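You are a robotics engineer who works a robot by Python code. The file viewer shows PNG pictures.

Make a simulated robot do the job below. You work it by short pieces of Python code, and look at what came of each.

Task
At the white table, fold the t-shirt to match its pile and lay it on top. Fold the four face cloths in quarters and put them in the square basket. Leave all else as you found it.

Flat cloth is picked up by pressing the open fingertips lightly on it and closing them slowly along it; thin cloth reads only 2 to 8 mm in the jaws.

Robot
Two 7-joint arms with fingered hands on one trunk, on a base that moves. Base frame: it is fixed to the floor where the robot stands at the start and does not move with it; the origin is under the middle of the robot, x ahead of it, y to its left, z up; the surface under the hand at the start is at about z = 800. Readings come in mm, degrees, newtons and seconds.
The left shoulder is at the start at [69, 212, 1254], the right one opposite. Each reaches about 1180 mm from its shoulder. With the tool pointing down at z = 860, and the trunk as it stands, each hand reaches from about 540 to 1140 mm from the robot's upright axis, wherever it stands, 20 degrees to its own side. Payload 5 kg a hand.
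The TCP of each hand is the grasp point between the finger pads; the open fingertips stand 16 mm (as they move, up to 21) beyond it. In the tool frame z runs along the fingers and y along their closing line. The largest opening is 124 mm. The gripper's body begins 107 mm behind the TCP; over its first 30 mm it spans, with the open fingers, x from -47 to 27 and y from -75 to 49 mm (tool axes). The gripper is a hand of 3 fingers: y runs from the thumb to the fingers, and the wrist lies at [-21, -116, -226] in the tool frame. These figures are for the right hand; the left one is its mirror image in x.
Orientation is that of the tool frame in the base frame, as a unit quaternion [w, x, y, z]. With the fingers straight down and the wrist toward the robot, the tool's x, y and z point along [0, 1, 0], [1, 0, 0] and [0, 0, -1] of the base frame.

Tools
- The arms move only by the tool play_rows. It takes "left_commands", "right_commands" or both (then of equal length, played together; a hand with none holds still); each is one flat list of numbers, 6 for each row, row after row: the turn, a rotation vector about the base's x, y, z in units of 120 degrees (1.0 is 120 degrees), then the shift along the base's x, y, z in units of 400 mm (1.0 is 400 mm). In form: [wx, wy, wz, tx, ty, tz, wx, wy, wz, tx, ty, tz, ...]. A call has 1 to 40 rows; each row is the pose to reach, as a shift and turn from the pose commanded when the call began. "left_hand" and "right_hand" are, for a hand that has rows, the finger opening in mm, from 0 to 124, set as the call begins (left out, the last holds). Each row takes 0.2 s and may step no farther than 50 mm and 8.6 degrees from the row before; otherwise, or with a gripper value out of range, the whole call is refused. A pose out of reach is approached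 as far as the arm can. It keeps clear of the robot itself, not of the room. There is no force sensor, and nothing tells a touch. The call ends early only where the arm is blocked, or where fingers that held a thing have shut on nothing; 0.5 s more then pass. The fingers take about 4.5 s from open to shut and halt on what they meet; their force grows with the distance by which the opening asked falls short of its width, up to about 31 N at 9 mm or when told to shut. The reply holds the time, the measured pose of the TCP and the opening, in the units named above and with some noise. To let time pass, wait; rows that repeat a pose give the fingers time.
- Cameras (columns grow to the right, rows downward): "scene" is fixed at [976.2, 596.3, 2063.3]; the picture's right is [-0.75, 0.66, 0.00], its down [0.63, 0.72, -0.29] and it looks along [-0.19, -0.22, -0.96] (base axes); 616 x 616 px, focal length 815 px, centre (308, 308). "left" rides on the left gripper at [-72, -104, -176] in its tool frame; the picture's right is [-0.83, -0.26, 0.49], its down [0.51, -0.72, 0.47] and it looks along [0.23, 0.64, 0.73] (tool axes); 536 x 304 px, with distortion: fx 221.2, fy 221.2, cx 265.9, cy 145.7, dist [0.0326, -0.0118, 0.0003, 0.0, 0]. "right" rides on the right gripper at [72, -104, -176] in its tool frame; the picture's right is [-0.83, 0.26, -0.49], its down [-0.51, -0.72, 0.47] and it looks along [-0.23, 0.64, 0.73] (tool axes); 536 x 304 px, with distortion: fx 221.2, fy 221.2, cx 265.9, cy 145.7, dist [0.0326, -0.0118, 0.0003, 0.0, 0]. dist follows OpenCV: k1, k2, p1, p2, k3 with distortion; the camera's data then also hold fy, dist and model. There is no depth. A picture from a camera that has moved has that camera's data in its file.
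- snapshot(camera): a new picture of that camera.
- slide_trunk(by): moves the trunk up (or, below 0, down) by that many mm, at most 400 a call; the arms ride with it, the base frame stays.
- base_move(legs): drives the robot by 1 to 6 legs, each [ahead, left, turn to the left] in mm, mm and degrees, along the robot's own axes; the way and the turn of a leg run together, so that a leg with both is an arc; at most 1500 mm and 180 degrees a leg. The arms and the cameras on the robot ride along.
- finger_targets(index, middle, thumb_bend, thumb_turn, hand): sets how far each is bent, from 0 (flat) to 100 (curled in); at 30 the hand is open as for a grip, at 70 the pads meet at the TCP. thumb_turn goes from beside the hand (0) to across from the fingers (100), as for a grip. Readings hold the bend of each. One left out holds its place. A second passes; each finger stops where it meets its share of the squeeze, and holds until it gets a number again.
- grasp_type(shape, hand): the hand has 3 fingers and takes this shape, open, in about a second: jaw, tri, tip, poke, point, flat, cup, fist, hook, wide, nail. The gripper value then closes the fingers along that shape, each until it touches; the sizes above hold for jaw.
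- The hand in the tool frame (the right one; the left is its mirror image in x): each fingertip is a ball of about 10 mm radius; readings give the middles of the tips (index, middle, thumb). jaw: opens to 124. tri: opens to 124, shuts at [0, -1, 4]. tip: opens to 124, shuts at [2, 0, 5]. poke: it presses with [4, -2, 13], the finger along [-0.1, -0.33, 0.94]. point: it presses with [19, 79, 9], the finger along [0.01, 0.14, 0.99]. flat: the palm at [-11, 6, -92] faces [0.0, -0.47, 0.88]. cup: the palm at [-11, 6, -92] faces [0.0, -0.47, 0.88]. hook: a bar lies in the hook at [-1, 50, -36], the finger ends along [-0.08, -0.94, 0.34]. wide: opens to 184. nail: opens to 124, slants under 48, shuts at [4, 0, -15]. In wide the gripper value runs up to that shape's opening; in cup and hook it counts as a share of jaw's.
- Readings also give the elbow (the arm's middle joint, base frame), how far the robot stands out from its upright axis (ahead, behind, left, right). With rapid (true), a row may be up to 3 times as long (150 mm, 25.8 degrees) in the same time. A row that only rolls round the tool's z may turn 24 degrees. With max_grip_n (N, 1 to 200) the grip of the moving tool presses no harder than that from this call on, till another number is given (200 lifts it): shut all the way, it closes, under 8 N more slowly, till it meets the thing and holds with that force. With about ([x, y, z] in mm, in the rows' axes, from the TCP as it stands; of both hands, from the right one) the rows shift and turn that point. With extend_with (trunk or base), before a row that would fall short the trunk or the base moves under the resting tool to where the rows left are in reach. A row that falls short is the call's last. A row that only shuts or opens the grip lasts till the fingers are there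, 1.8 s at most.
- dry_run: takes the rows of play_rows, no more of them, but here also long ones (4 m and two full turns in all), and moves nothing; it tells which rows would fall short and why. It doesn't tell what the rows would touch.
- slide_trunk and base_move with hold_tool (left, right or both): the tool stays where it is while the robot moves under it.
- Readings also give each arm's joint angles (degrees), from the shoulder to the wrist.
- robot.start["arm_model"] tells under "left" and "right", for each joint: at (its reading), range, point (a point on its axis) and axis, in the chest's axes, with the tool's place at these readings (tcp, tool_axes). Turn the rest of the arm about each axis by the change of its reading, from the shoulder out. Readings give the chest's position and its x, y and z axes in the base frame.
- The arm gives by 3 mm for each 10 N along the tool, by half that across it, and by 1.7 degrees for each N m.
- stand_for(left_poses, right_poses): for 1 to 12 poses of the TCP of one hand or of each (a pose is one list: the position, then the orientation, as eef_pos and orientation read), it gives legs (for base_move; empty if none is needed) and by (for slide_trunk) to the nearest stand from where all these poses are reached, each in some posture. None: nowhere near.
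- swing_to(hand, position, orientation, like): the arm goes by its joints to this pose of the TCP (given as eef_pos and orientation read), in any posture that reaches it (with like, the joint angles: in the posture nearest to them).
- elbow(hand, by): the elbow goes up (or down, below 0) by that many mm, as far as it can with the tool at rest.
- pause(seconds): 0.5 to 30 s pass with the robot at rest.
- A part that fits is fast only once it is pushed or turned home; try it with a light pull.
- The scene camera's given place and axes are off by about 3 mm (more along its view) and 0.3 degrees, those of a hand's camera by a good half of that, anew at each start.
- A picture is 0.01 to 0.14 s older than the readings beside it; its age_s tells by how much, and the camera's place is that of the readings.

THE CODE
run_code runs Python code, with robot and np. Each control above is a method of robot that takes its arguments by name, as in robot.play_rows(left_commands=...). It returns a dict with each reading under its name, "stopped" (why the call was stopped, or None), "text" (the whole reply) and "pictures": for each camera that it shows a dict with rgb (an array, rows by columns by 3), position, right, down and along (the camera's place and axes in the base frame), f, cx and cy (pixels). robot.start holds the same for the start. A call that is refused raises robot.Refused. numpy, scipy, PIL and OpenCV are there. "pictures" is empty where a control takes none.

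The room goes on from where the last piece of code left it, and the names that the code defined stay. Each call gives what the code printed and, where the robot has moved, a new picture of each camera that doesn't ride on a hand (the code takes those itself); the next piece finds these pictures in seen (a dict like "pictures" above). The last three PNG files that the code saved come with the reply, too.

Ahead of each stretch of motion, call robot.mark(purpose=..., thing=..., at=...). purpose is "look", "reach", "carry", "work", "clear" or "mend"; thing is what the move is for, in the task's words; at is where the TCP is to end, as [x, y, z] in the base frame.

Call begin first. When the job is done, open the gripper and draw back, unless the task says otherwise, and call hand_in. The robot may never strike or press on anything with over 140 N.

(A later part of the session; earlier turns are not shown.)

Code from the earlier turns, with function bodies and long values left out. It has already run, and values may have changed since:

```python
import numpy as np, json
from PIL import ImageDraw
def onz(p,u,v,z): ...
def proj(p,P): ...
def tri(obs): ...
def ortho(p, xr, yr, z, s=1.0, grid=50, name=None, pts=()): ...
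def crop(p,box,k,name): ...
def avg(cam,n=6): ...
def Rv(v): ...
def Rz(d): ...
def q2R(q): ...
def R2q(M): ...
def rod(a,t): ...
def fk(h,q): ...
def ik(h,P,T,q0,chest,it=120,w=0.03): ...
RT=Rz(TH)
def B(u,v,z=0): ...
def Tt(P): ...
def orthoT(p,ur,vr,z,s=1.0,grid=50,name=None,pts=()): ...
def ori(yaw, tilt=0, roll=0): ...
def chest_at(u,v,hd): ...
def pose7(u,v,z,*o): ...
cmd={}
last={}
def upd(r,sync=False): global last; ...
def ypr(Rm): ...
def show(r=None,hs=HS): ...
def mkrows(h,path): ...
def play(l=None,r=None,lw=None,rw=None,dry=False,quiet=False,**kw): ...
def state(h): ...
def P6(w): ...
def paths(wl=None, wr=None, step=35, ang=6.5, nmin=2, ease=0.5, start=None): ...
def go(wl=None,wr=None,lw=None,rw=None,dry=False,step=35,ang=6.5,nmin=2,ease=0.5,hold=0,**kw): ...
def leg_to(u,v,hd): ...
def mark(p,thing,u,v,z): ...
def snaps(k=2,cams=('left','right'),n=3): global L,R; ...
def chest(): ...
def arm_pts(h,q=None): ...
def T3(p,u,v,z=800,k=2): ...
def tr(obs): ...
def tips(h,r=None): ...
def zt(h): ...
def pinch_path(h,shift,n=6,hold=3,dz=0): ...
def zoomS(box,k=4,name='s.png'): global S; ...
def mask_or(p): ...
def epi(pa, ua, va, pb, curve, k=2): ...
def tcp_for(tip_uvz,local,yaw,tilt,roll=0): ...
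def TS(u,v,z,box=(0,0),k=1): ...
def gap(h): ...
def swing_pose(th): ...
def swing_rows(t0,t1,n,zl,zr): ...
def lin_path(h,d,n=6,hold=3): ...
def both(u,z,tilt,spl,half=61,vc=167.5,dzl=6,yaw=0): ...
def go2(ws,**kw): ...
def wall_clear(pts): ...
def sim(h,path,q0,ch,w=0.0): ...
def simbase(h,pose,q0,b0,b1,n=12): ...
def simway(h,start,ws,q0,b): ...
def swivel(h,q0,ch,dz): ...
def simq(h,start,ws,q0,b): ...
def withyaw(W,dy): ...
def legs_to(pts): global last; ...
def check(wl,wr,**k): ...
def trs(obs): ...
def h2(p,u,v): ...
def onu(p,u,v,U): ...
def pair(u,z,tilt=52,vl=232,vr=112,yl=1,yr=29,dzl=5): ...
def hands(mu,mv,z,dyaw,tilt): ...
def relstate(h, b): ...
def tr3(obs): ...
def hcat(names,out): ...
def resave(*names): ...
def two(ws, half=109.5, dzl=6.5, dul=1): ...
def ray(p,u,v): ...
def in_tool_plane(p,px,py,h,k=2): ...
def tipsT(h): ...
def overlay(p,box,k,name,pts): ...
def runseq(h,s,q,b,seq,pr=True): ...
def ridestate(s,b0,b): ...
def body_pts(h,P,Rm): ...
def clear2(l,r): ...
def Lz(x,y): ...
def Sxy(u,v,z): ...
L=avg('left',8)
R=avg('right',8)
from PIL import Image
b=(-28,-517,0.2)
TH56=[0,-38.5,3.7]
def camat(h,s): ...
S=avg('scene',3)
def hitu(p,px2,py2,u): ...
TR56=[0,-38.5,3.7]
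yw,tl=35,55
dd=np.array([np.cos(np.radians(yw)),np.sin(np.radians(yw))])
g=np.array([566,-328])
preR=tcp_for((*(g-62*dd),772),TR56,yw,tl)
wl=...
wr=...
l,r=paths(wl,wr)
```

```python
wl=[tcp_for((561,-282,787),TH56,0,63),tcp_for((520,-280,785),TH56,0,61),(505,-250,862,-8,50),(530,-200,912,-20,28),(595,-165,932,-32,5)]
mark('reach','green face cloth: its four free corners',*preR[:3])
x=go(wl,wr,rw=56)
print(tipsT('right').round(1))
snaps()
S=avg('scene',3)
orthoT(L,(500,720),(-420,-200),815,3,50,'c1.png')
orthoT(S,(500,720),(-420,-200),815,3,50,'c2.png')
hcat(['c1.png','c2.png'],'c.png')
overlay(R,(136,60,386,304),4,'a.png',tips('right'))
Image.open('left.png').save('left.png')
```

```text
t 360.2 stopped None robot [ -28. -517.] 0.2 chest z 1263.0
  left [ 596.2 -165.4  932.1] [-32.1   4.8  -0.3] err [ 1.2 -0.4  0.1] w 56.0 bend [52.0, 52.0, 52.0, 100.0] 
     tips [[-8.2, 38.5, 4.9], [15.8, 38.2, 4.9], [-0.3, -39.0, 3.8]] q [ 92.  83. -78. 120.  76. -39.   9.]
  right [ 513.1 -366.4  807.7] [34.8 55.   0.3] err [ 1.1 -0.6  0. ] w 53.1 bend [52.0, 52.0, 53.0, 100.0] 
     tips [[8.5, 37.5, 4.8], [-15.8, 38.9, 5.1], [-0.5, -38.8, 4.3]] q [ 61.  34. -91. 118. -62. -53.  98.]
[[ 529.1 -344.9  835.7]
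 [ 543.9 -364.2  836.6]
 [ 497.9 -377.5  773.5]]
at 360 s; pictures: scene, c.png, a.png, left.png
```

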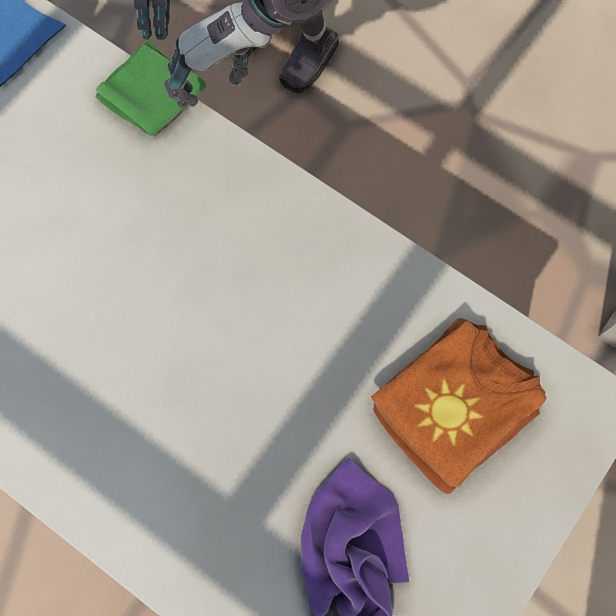

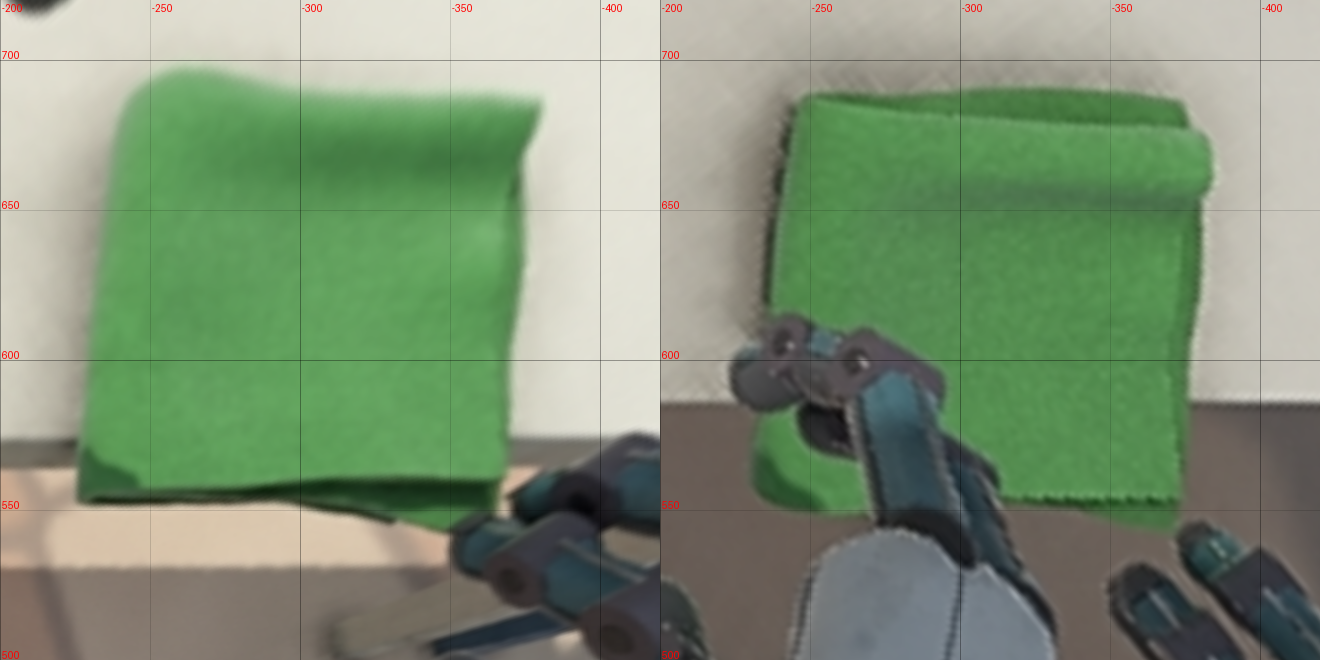

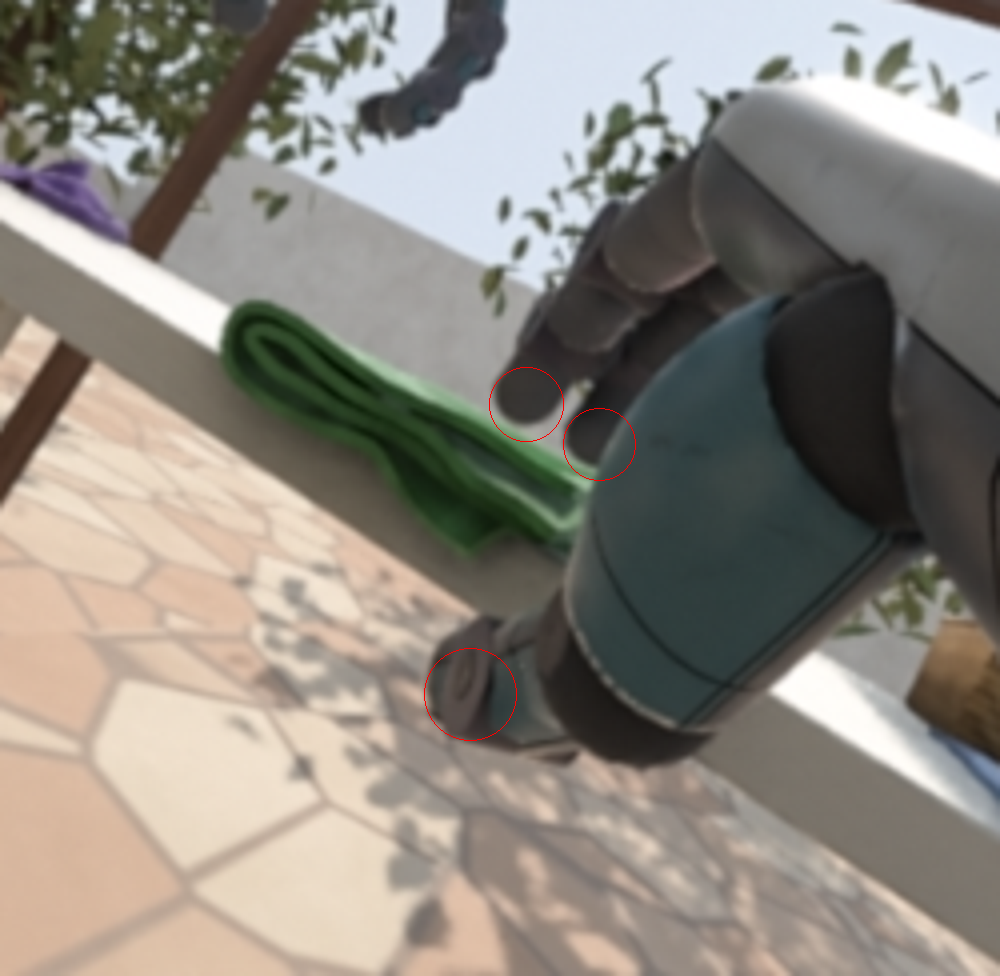

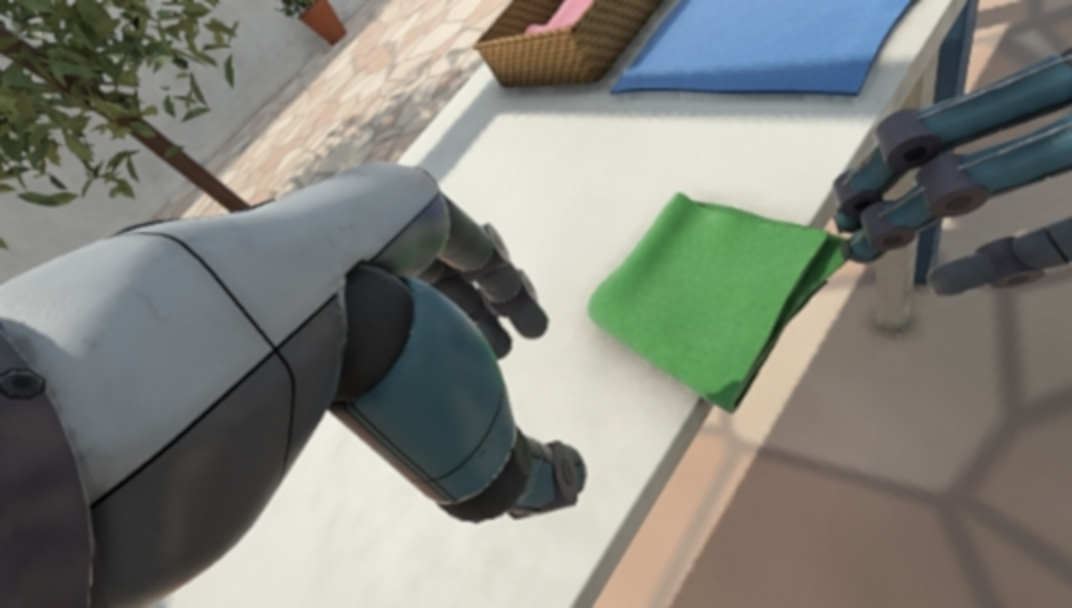

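```python
pl=proj(L,B(546,-331,815))*2+.5
print('bottom corner',tr([(L,*pl),(R,507,396)]))
for u in (548,555): print(hitu(R,507,396,u), hitu(R,(136+565/4)*2,(60+545/4)*2,u))
# table edge: upper line points in a.png
for (x_,y_) in ((0,215),(215,355),(790,700),(950,810)):
    print([hitu(R,(136+x_/4)*2,(60+y_/4)*2,u).tolist() for u in (575,579)])
print(Tt(np.array(R['position'])).round(1))
# tips of the right hand as seen by the left camera
overlay(L,(380,40,536,180),6,'a.png',tips('right'))
```

```text
bottom corner (array([ 553.2, -344.4,  791.6]), [0.3, 0.3])
[ 548.  -345.8  792.1] [ 548.  -368.8  807.7]
[ 555.  -343.6  791.2] [ 555.  -367.2  807.2]
[[575.0, -85.5, 801.6], [579.0, -80.6, 801.3]]
[[575.0, -214.6, 798.9], [579.0, -211.6, 798.6]]
[[575.0, -437.9, 801.9], [579.0, -438.1, 801.6]]
[[575.0, -482.1, 799.7], [579.0, -482.9, 799.4]]
[ 303.  -424.2  823.7]
at 360 s; pictures: a.png
```

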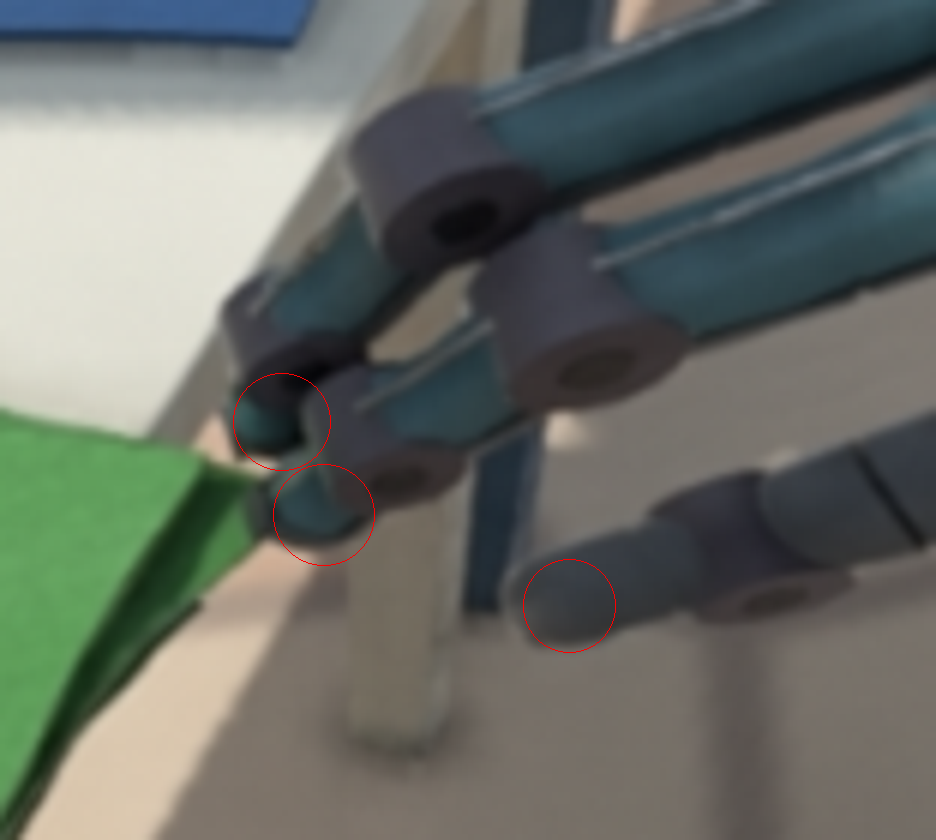

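```python
w=[tcp_for((535,-352,775),TR56,yw,58),tcp_for((562,-333,779),TR56,yw,60),tcp_for((564,-332,798),TR56,yw,60),tcp_for((569,-328,812),TR56,yw,60)]
check(None,w)
mark('reach','green face cloth: its four free corners',*w[-1][:3])
x=go(None,w,step=16)
print(tipsT('right').round(1))
snaps()
overlay(R,(136,60,386,304),4,'a.png',tips('right'))
overlay(L,(280,40,500,220),5,'b.png',tips('right'))
```

```text
right 4 err 0.0 wall 1109 j4 115.0 q [ 66.  27. -88. 111. -61. -51. 101.] elb [ 323. -916.  915.]
t 362.3 stopped None robot [ -28. -517.] 0.2 chest z 1262.8
  right [ 583.2 -319.2  847.5] [34.8 59.8  0.3] err [ 1.1 -0.4  0.3] w 53.6 bend [52.0, 52.0, 52.0, 100.0] 
     tips [[8.5, 37.5, 4.8], [-15.8, 38.9, 5.1], [-0.1, -39.5, 3.3]] q [ 66.  27. -88. 111. -61. -50. 101.]
[[ 597.2 -299.1  877.5]
 [ 612.  -318.4  878.5]
 [ 569.3 -329.   811.7]]
at 363 s; pictures: scene, right.png, a.png, b.png
```

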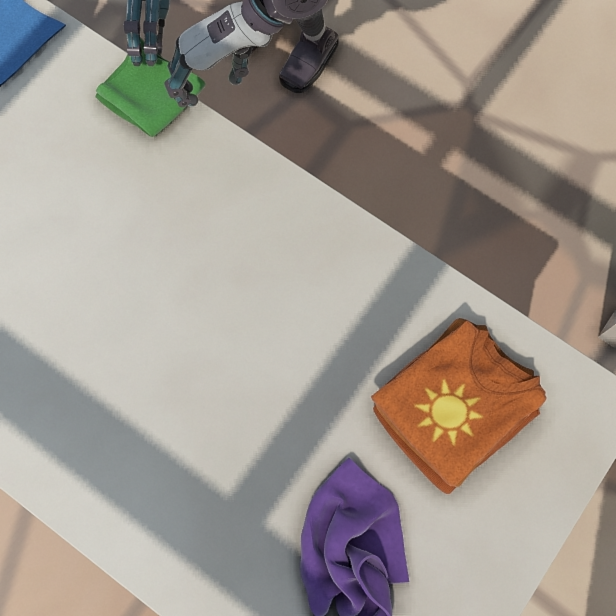

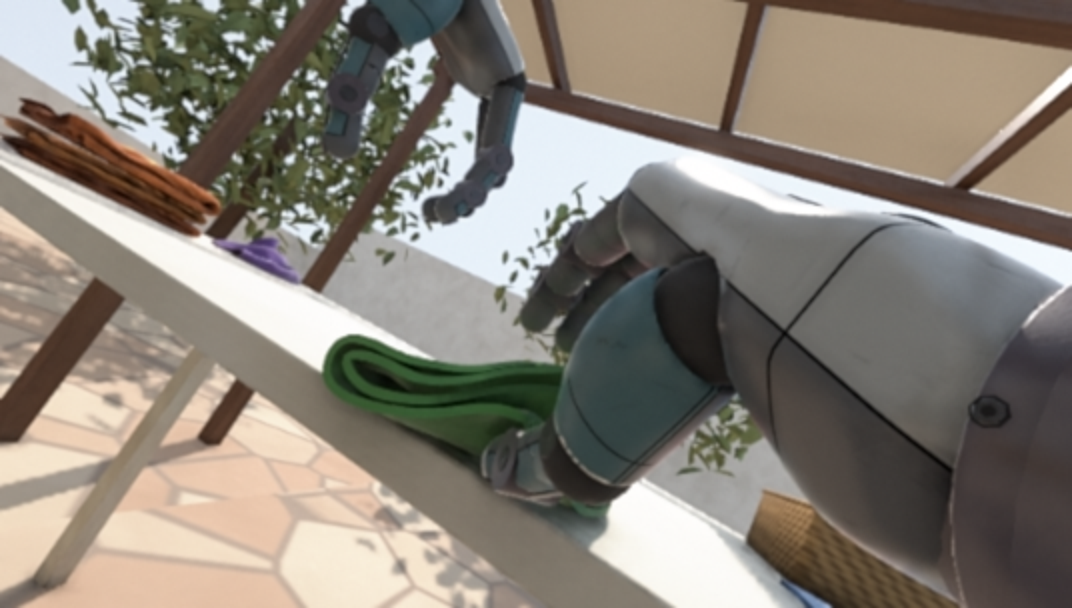

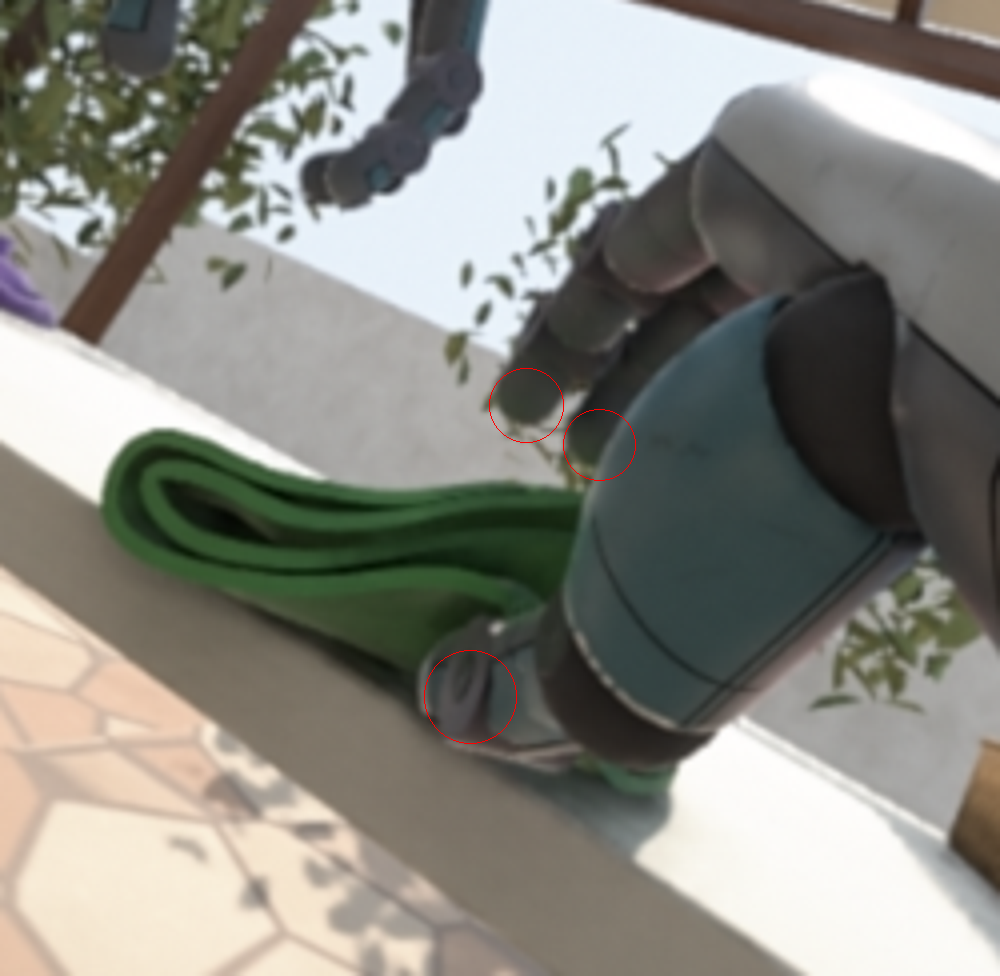

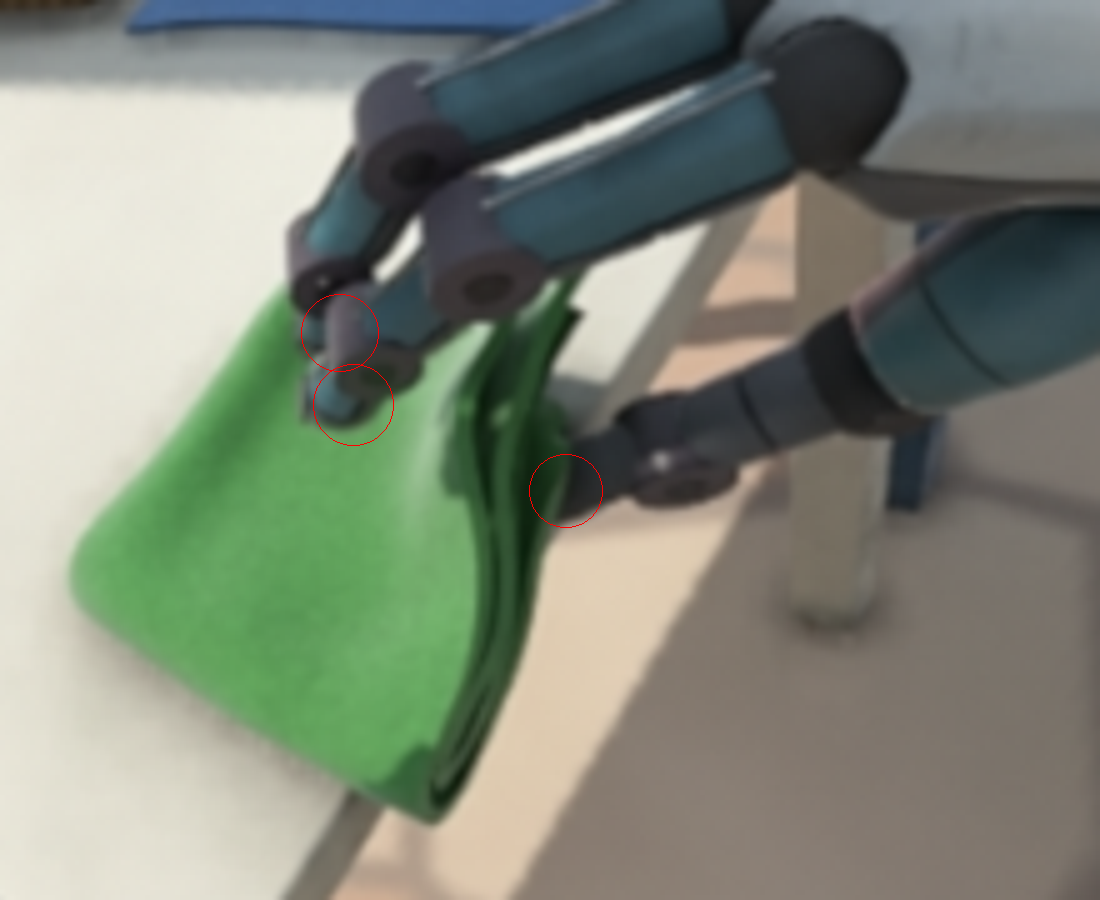

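```python
S=avg('scene',4)
tp=tipsT('right')
orthoT(L,(520,640),(-400,-270),830,6,10,'c1.png',pts=[tp[2]])
orthoT(S,(520,640),(-400,-270),830,6,10,'c2.png',pts=[tp[2]])
hcat(['c1.png','c2.png'],'c.png')
# points on the layer edges seen by both hand cameras: march along R's ray and show in L
im=Image.fromarray(L['rgb']).crop((340,70,440,170)).resize((1000,1000),Image.BICUBIC); d_=ImageDraw.Draw(im)
for (x_,y_),col in (((520,492),'red'),((520,515),'yellow'),((520,590),'cyan')):
    for u in (550,560,570,580):
        P=hitu(R,(136+x_/4)*2,(60+y_/4)*2,u); q=(proj(L,B(*P))+.5-[340,70])*10
        d_.ellipse([q[0]-4,q[1]-4,q[0]+4,q[1]+4],fill=col); d_.text((q[0]+5,q[1]),str(u),fill=col)
        print(col,P)
im.save('a.png')
```

```text
red [ 550.  -323.6  854.1]
red [ 560.  -320.6  854.5]
red [ 570.  -317.5  855. ]
red [ 580.  -314.5  855.4]
yellow [ 550.  -325.9  850. ]
yellow [ 560.  -323.   850.2]
yellow [ 570.  -320.1  850.4]
yellow [ 580.  -317.2  850.6]
cyan [ 550.  -333.1  837.1]
cyan [ 560.  -330.6  836.5]
cyan [ 570.  -328.1  836. ]
cyan [ 580.  -325.6  835.5]
at 363 s; pictures: c2.png, c.png, a.png
```

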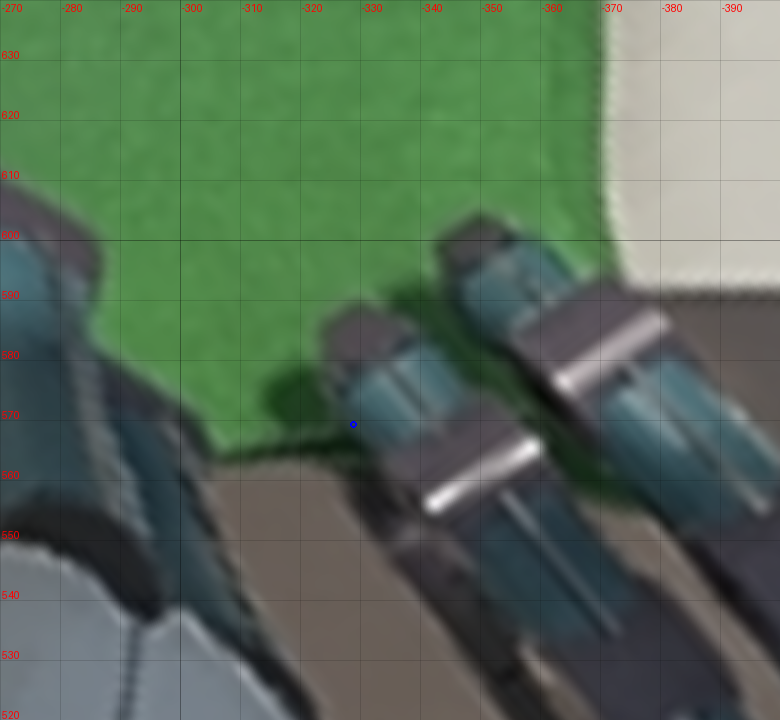

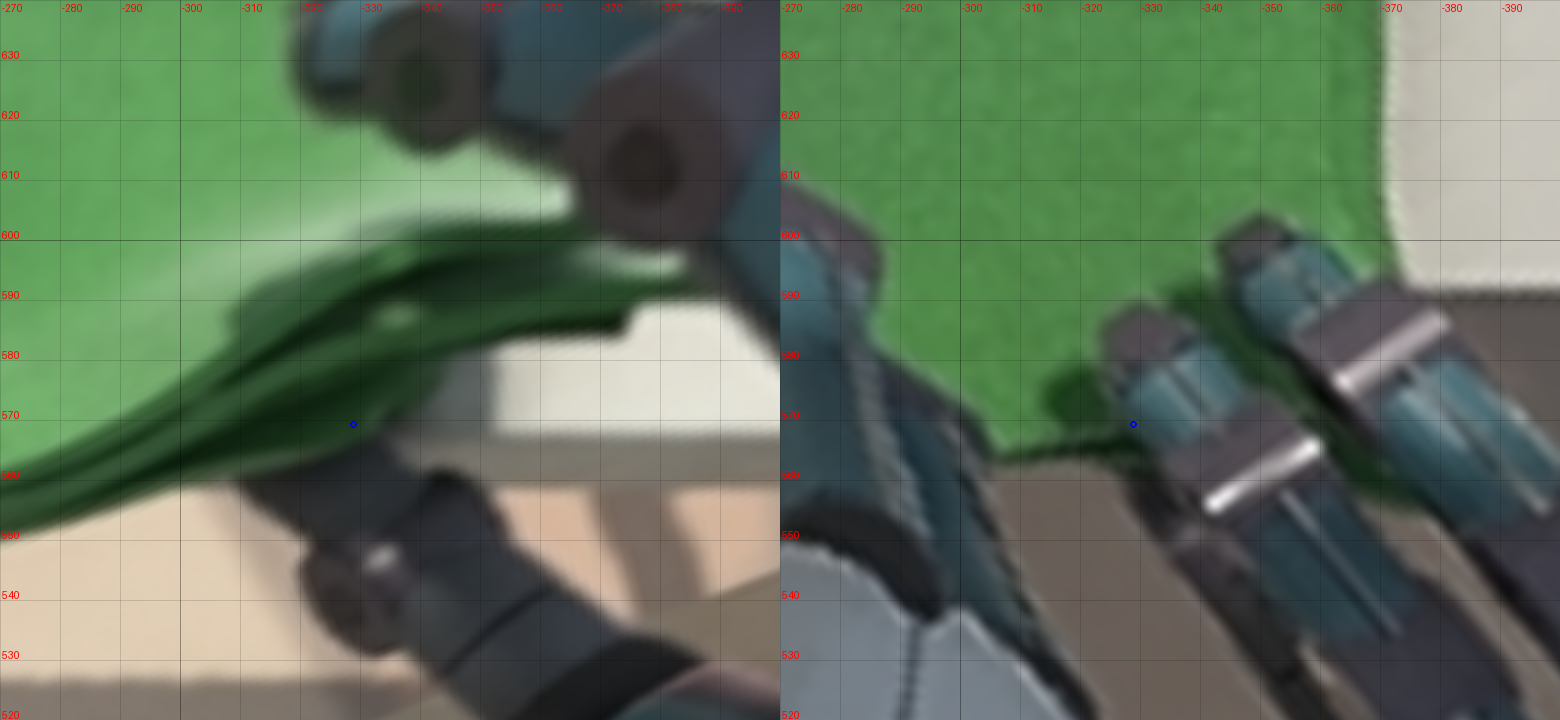

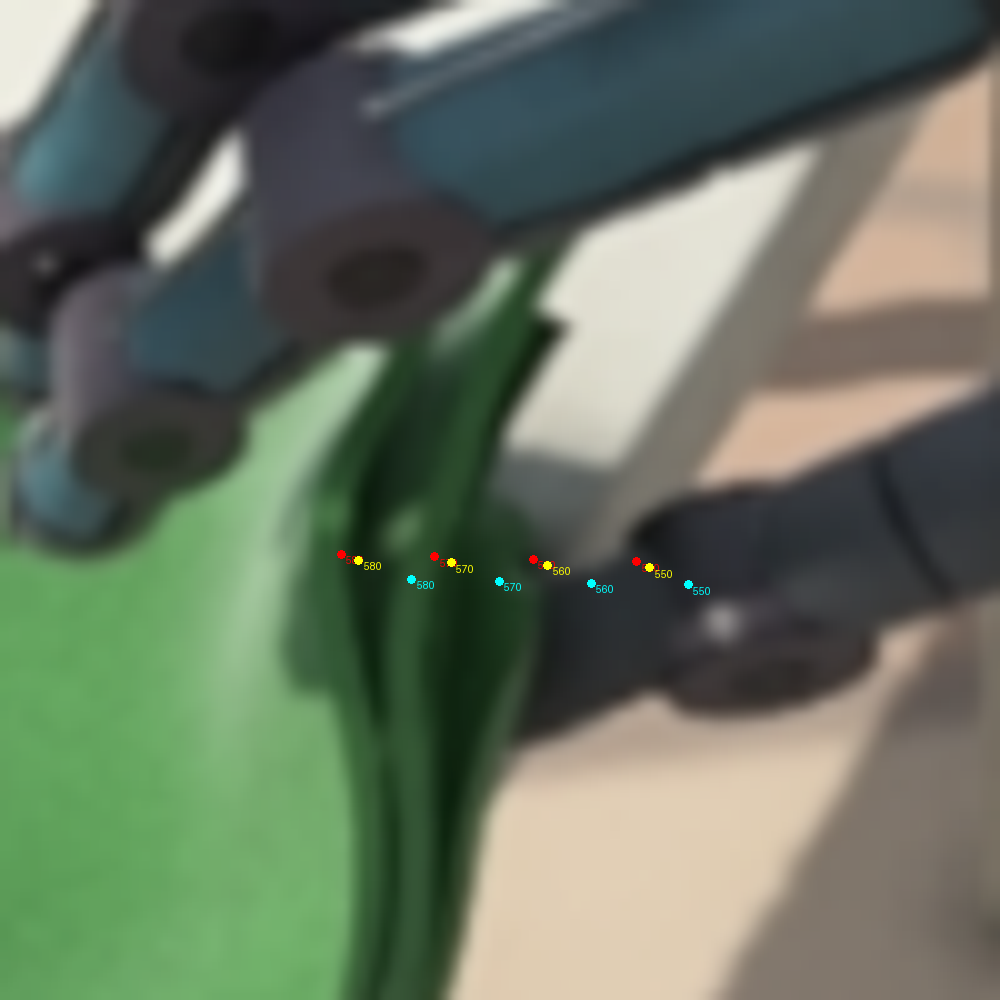

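```python
ys=[-38,-35,-31.5,-28,-25,-22,-20.5]; ts=[56,52,50,50,50,50,50]
r=[P6(np.array(tcp_for((569.5+0.2*i,-328.5,812.5+0.2*i),[0,y_,4],yw,t_))) for i,(y_,t_) in enumerate(zip(ys,ts))]
r+= [r[-1]]*3
x=play(None,r,rw=0)
print(tipsT('right').round(1),gap('right'))
snaps()
overlay(R,(136,60,386,304),4,'a.png',tips('right'))
overlay(L,(280,40,500,220),5,'b.png',tips('right'))
```

```text
t 365.2 stopped None robot [ -28. -517.] 0.2 chest z 1262.8
  right [ 579.9 -323.4  832.8] [34.8 50.3  0.1] err [ 0.9 -0.7  0.8] w 3.9 bend [69.0, 69.0, 67.0, 100.0] 
     tips [[8.5, 11.2, 5.1], [-16.1, 9.8, 5.0], [1.0, -18.5, 3.5]] q [ 68.  28. -88. 114. -45. -51.  90.]
[[ 584.1 -310.1  838.2]
 [ 597.4 -330.8  837.1]
 [ 571.8 -327.8  816.3]] [30.7 33.1]
at 366 s; pictures: scene, right.png, a.png, b.png
```

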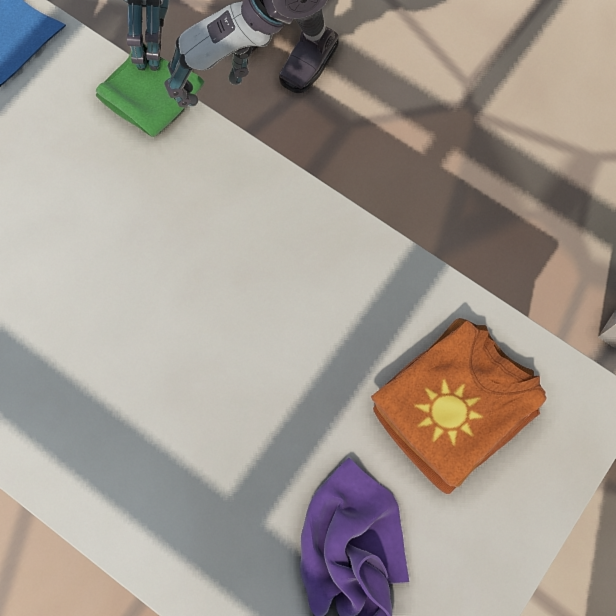

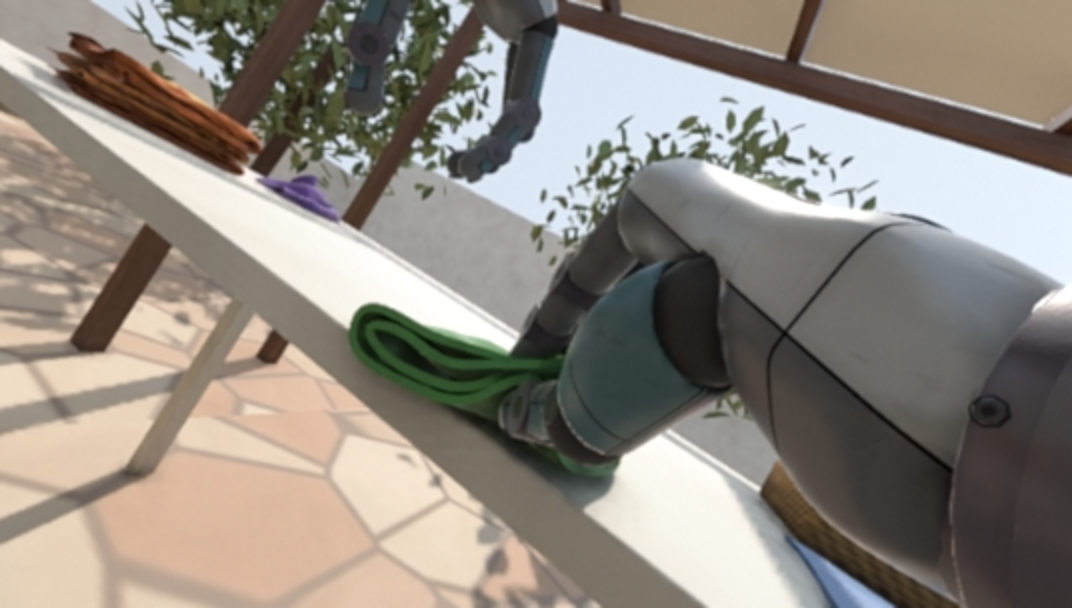

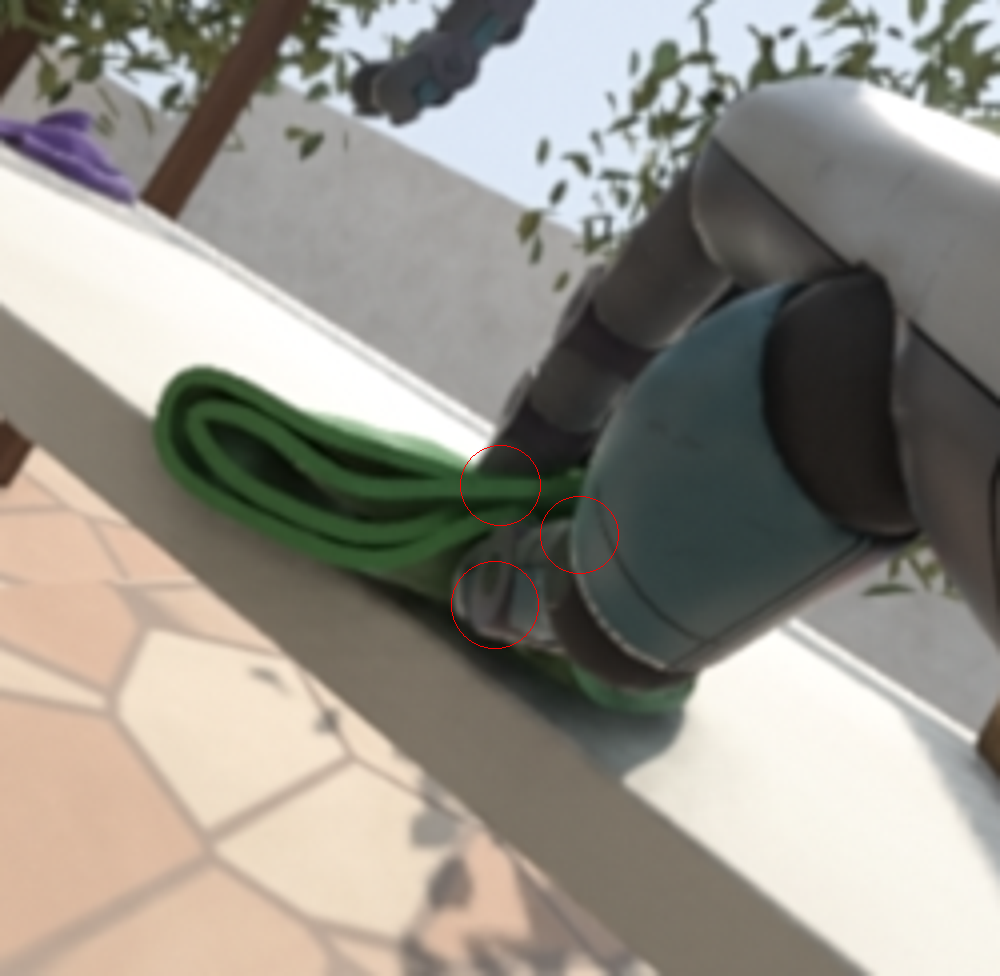

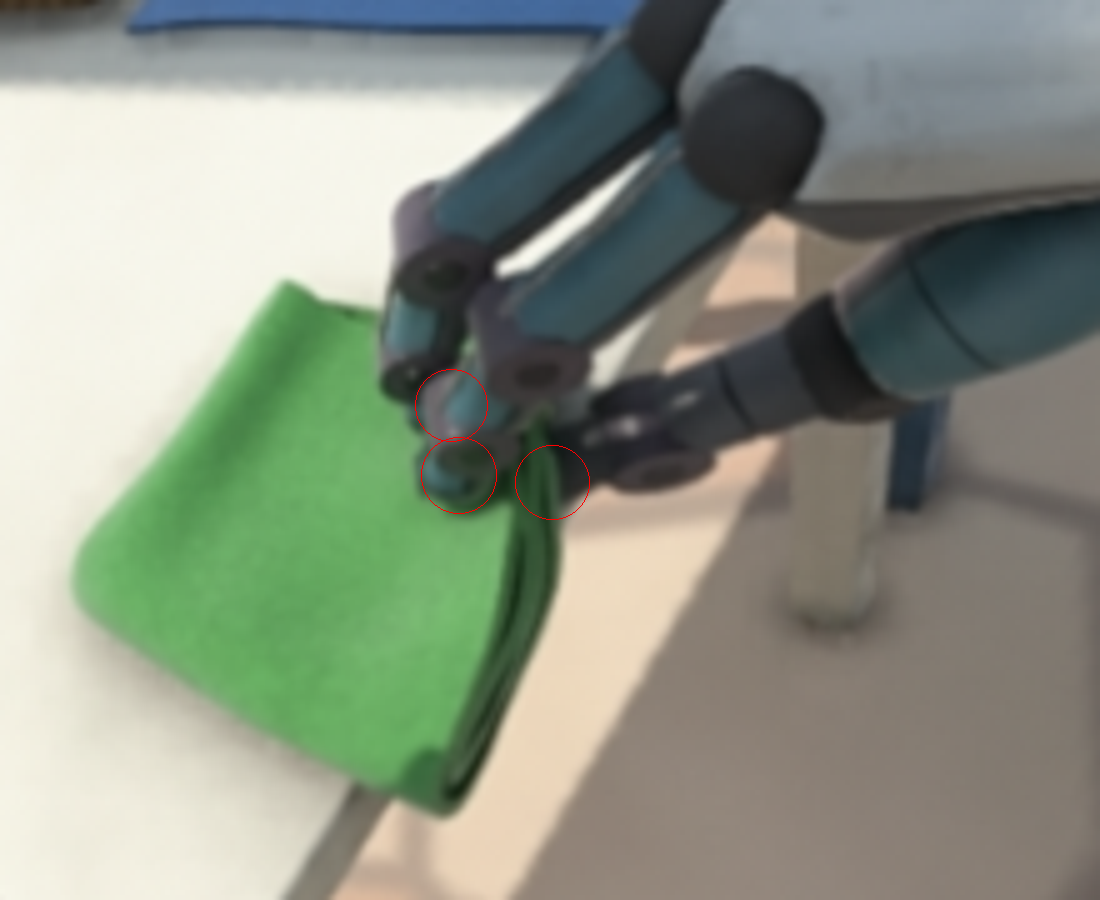

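```python
mark('carry','green face cloth',1005,-727,880)
w=[(588,-320,858,35,50),(622,-312,905,35,50),(680,-320,960,35,50),(745,-370,1000,35,50)]
check(None,w); l,r=paths(None,w); print(clear2([cmd['left']],r))
x=go(None,w,step=26)
print(gap('right'))
snaps()
S=avg('scene',3)
crop(S,(0,0,200,200),5,'c.png')
```

```text
right 8 err 0.0 wall 1107 j4 116.0 q [ 88.  32. -81. 110. -18. -41.  84.] elb [ 417. -950. 1057.]
74
t 368.0 stopped None robot [ -28. -517.] 0.2 chest z 1263.9
  right [ 746.1 -370.7 1000.6] [35.  50.2  0.1] err [ 1.1 -0.7  0.6] w 1.4 bend [70.0, 70.0, 67.0, 100.0] 
     tips [[5.5, 10.0, 5.8], [-16.1, 9.8, 5.0], [-1.4, -15.6, 3.7]] q [ 88.  32. -82. 110. -19. -41.  85.]
[26.6 29.4]
at 369 s; pictures: scene, left.png, right.png, c.png
```

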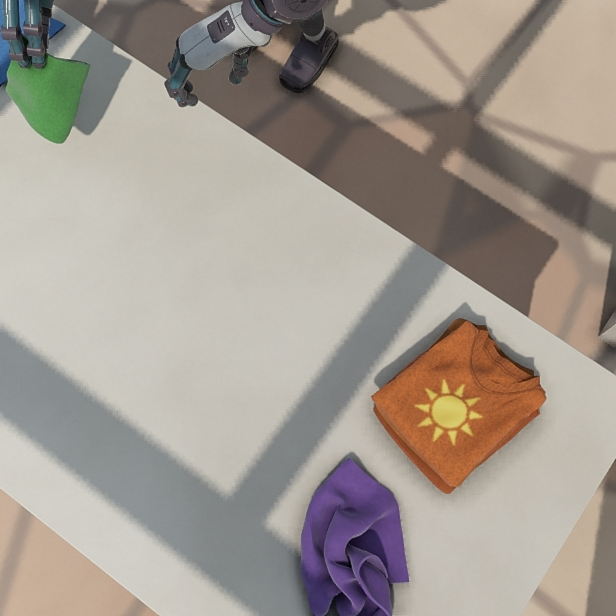

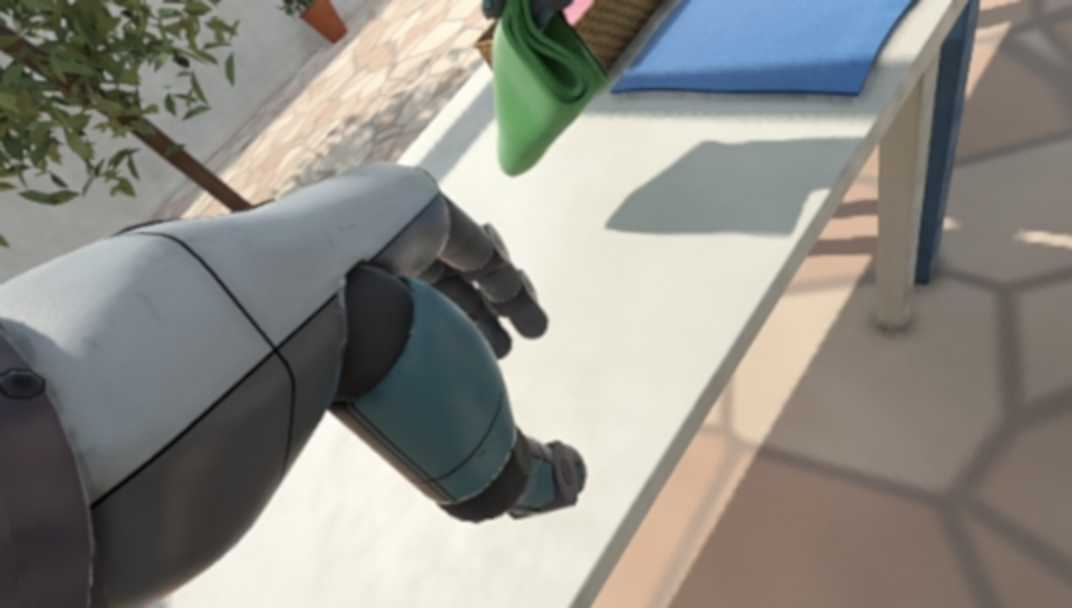

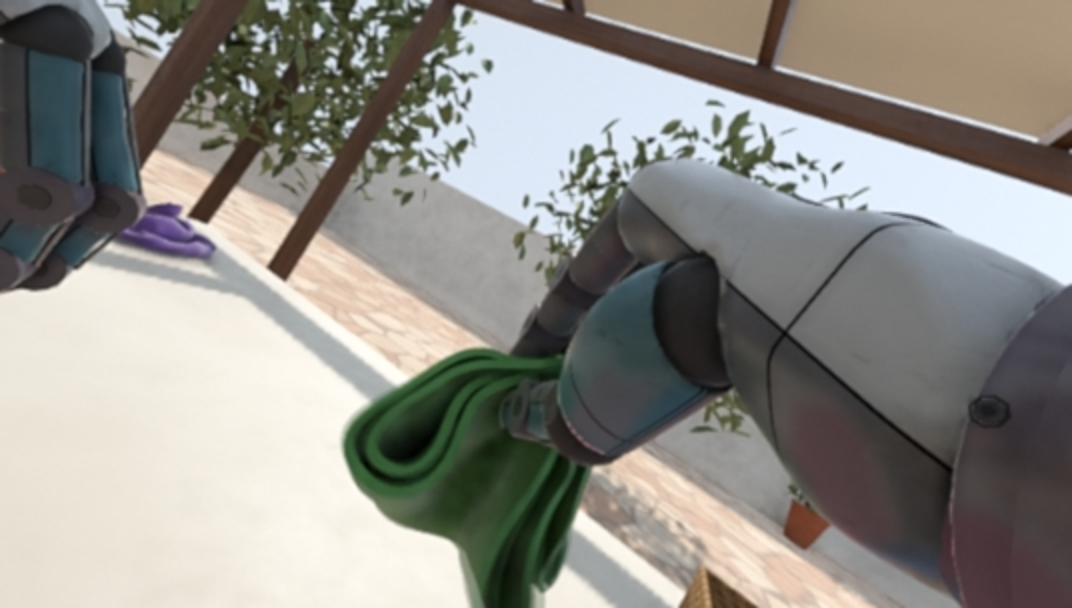

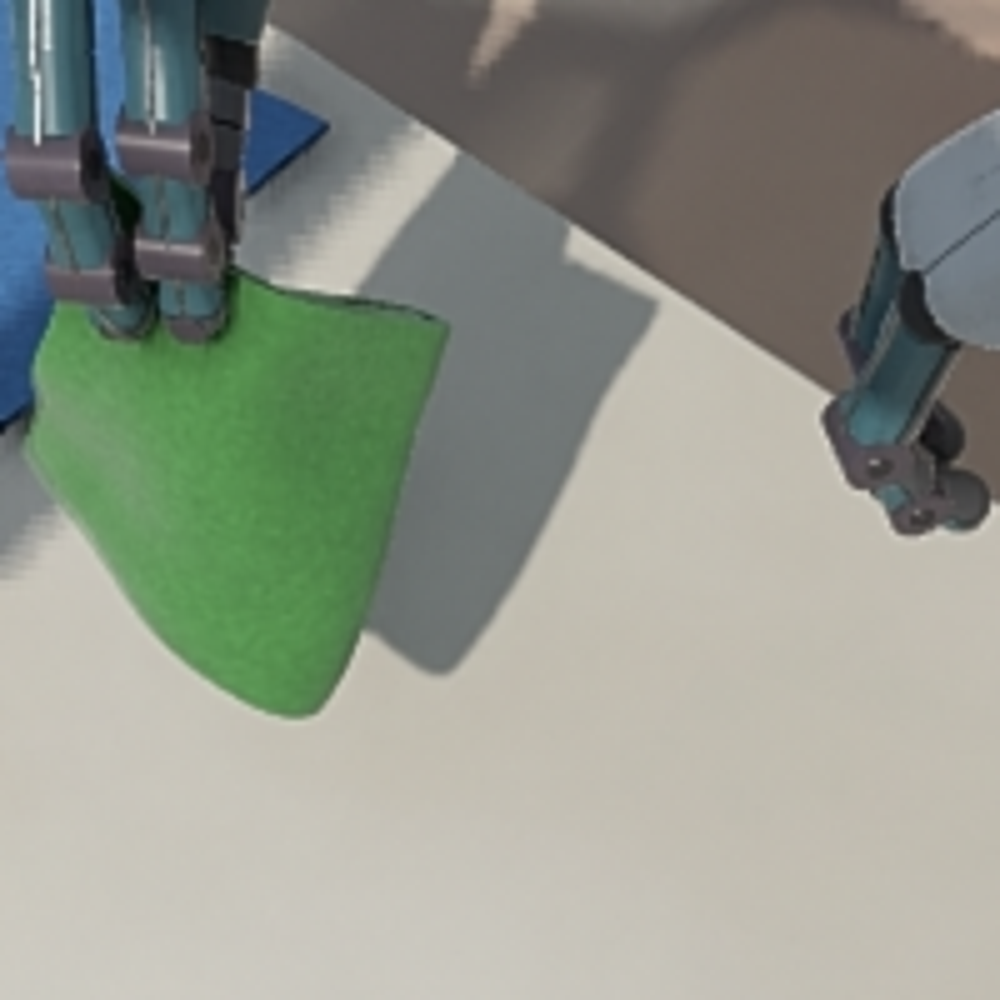

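```python
T0=state('right')[:3]
for nm,o in (('closed',[(L,512,174),(S,120,286)]),('ribend',[(L,575,98),(R,352,452),(S,178,130)]),('tube up',[(L,607,78),(S,10,180)]),('tube low',[(L,607,78),(R,485,606)]),('tube up2',[(R,545,590),(S,10,180)])):
    X,e=tr(o); print(nm,(X-T0).round(),e)
crop(L,(220,0,330,100),9,'a.png'); crop(R,(160,160,320,304),7,'b.png')
```

```text
closed [  62.   50. -115.] [3.1, 3.1]
ribend [-54.  33. -50.] [2.3, 2.6, 0.5]
tube up [  42.  -85. -118.] [5.6, 5.6]
tube low [-11. -34. -85.] [0.1, 0.1]
tube up2 [ 47. -58. -86.] [9.8, 9.8]
at 369 s; pictures: a.png, b.png
```

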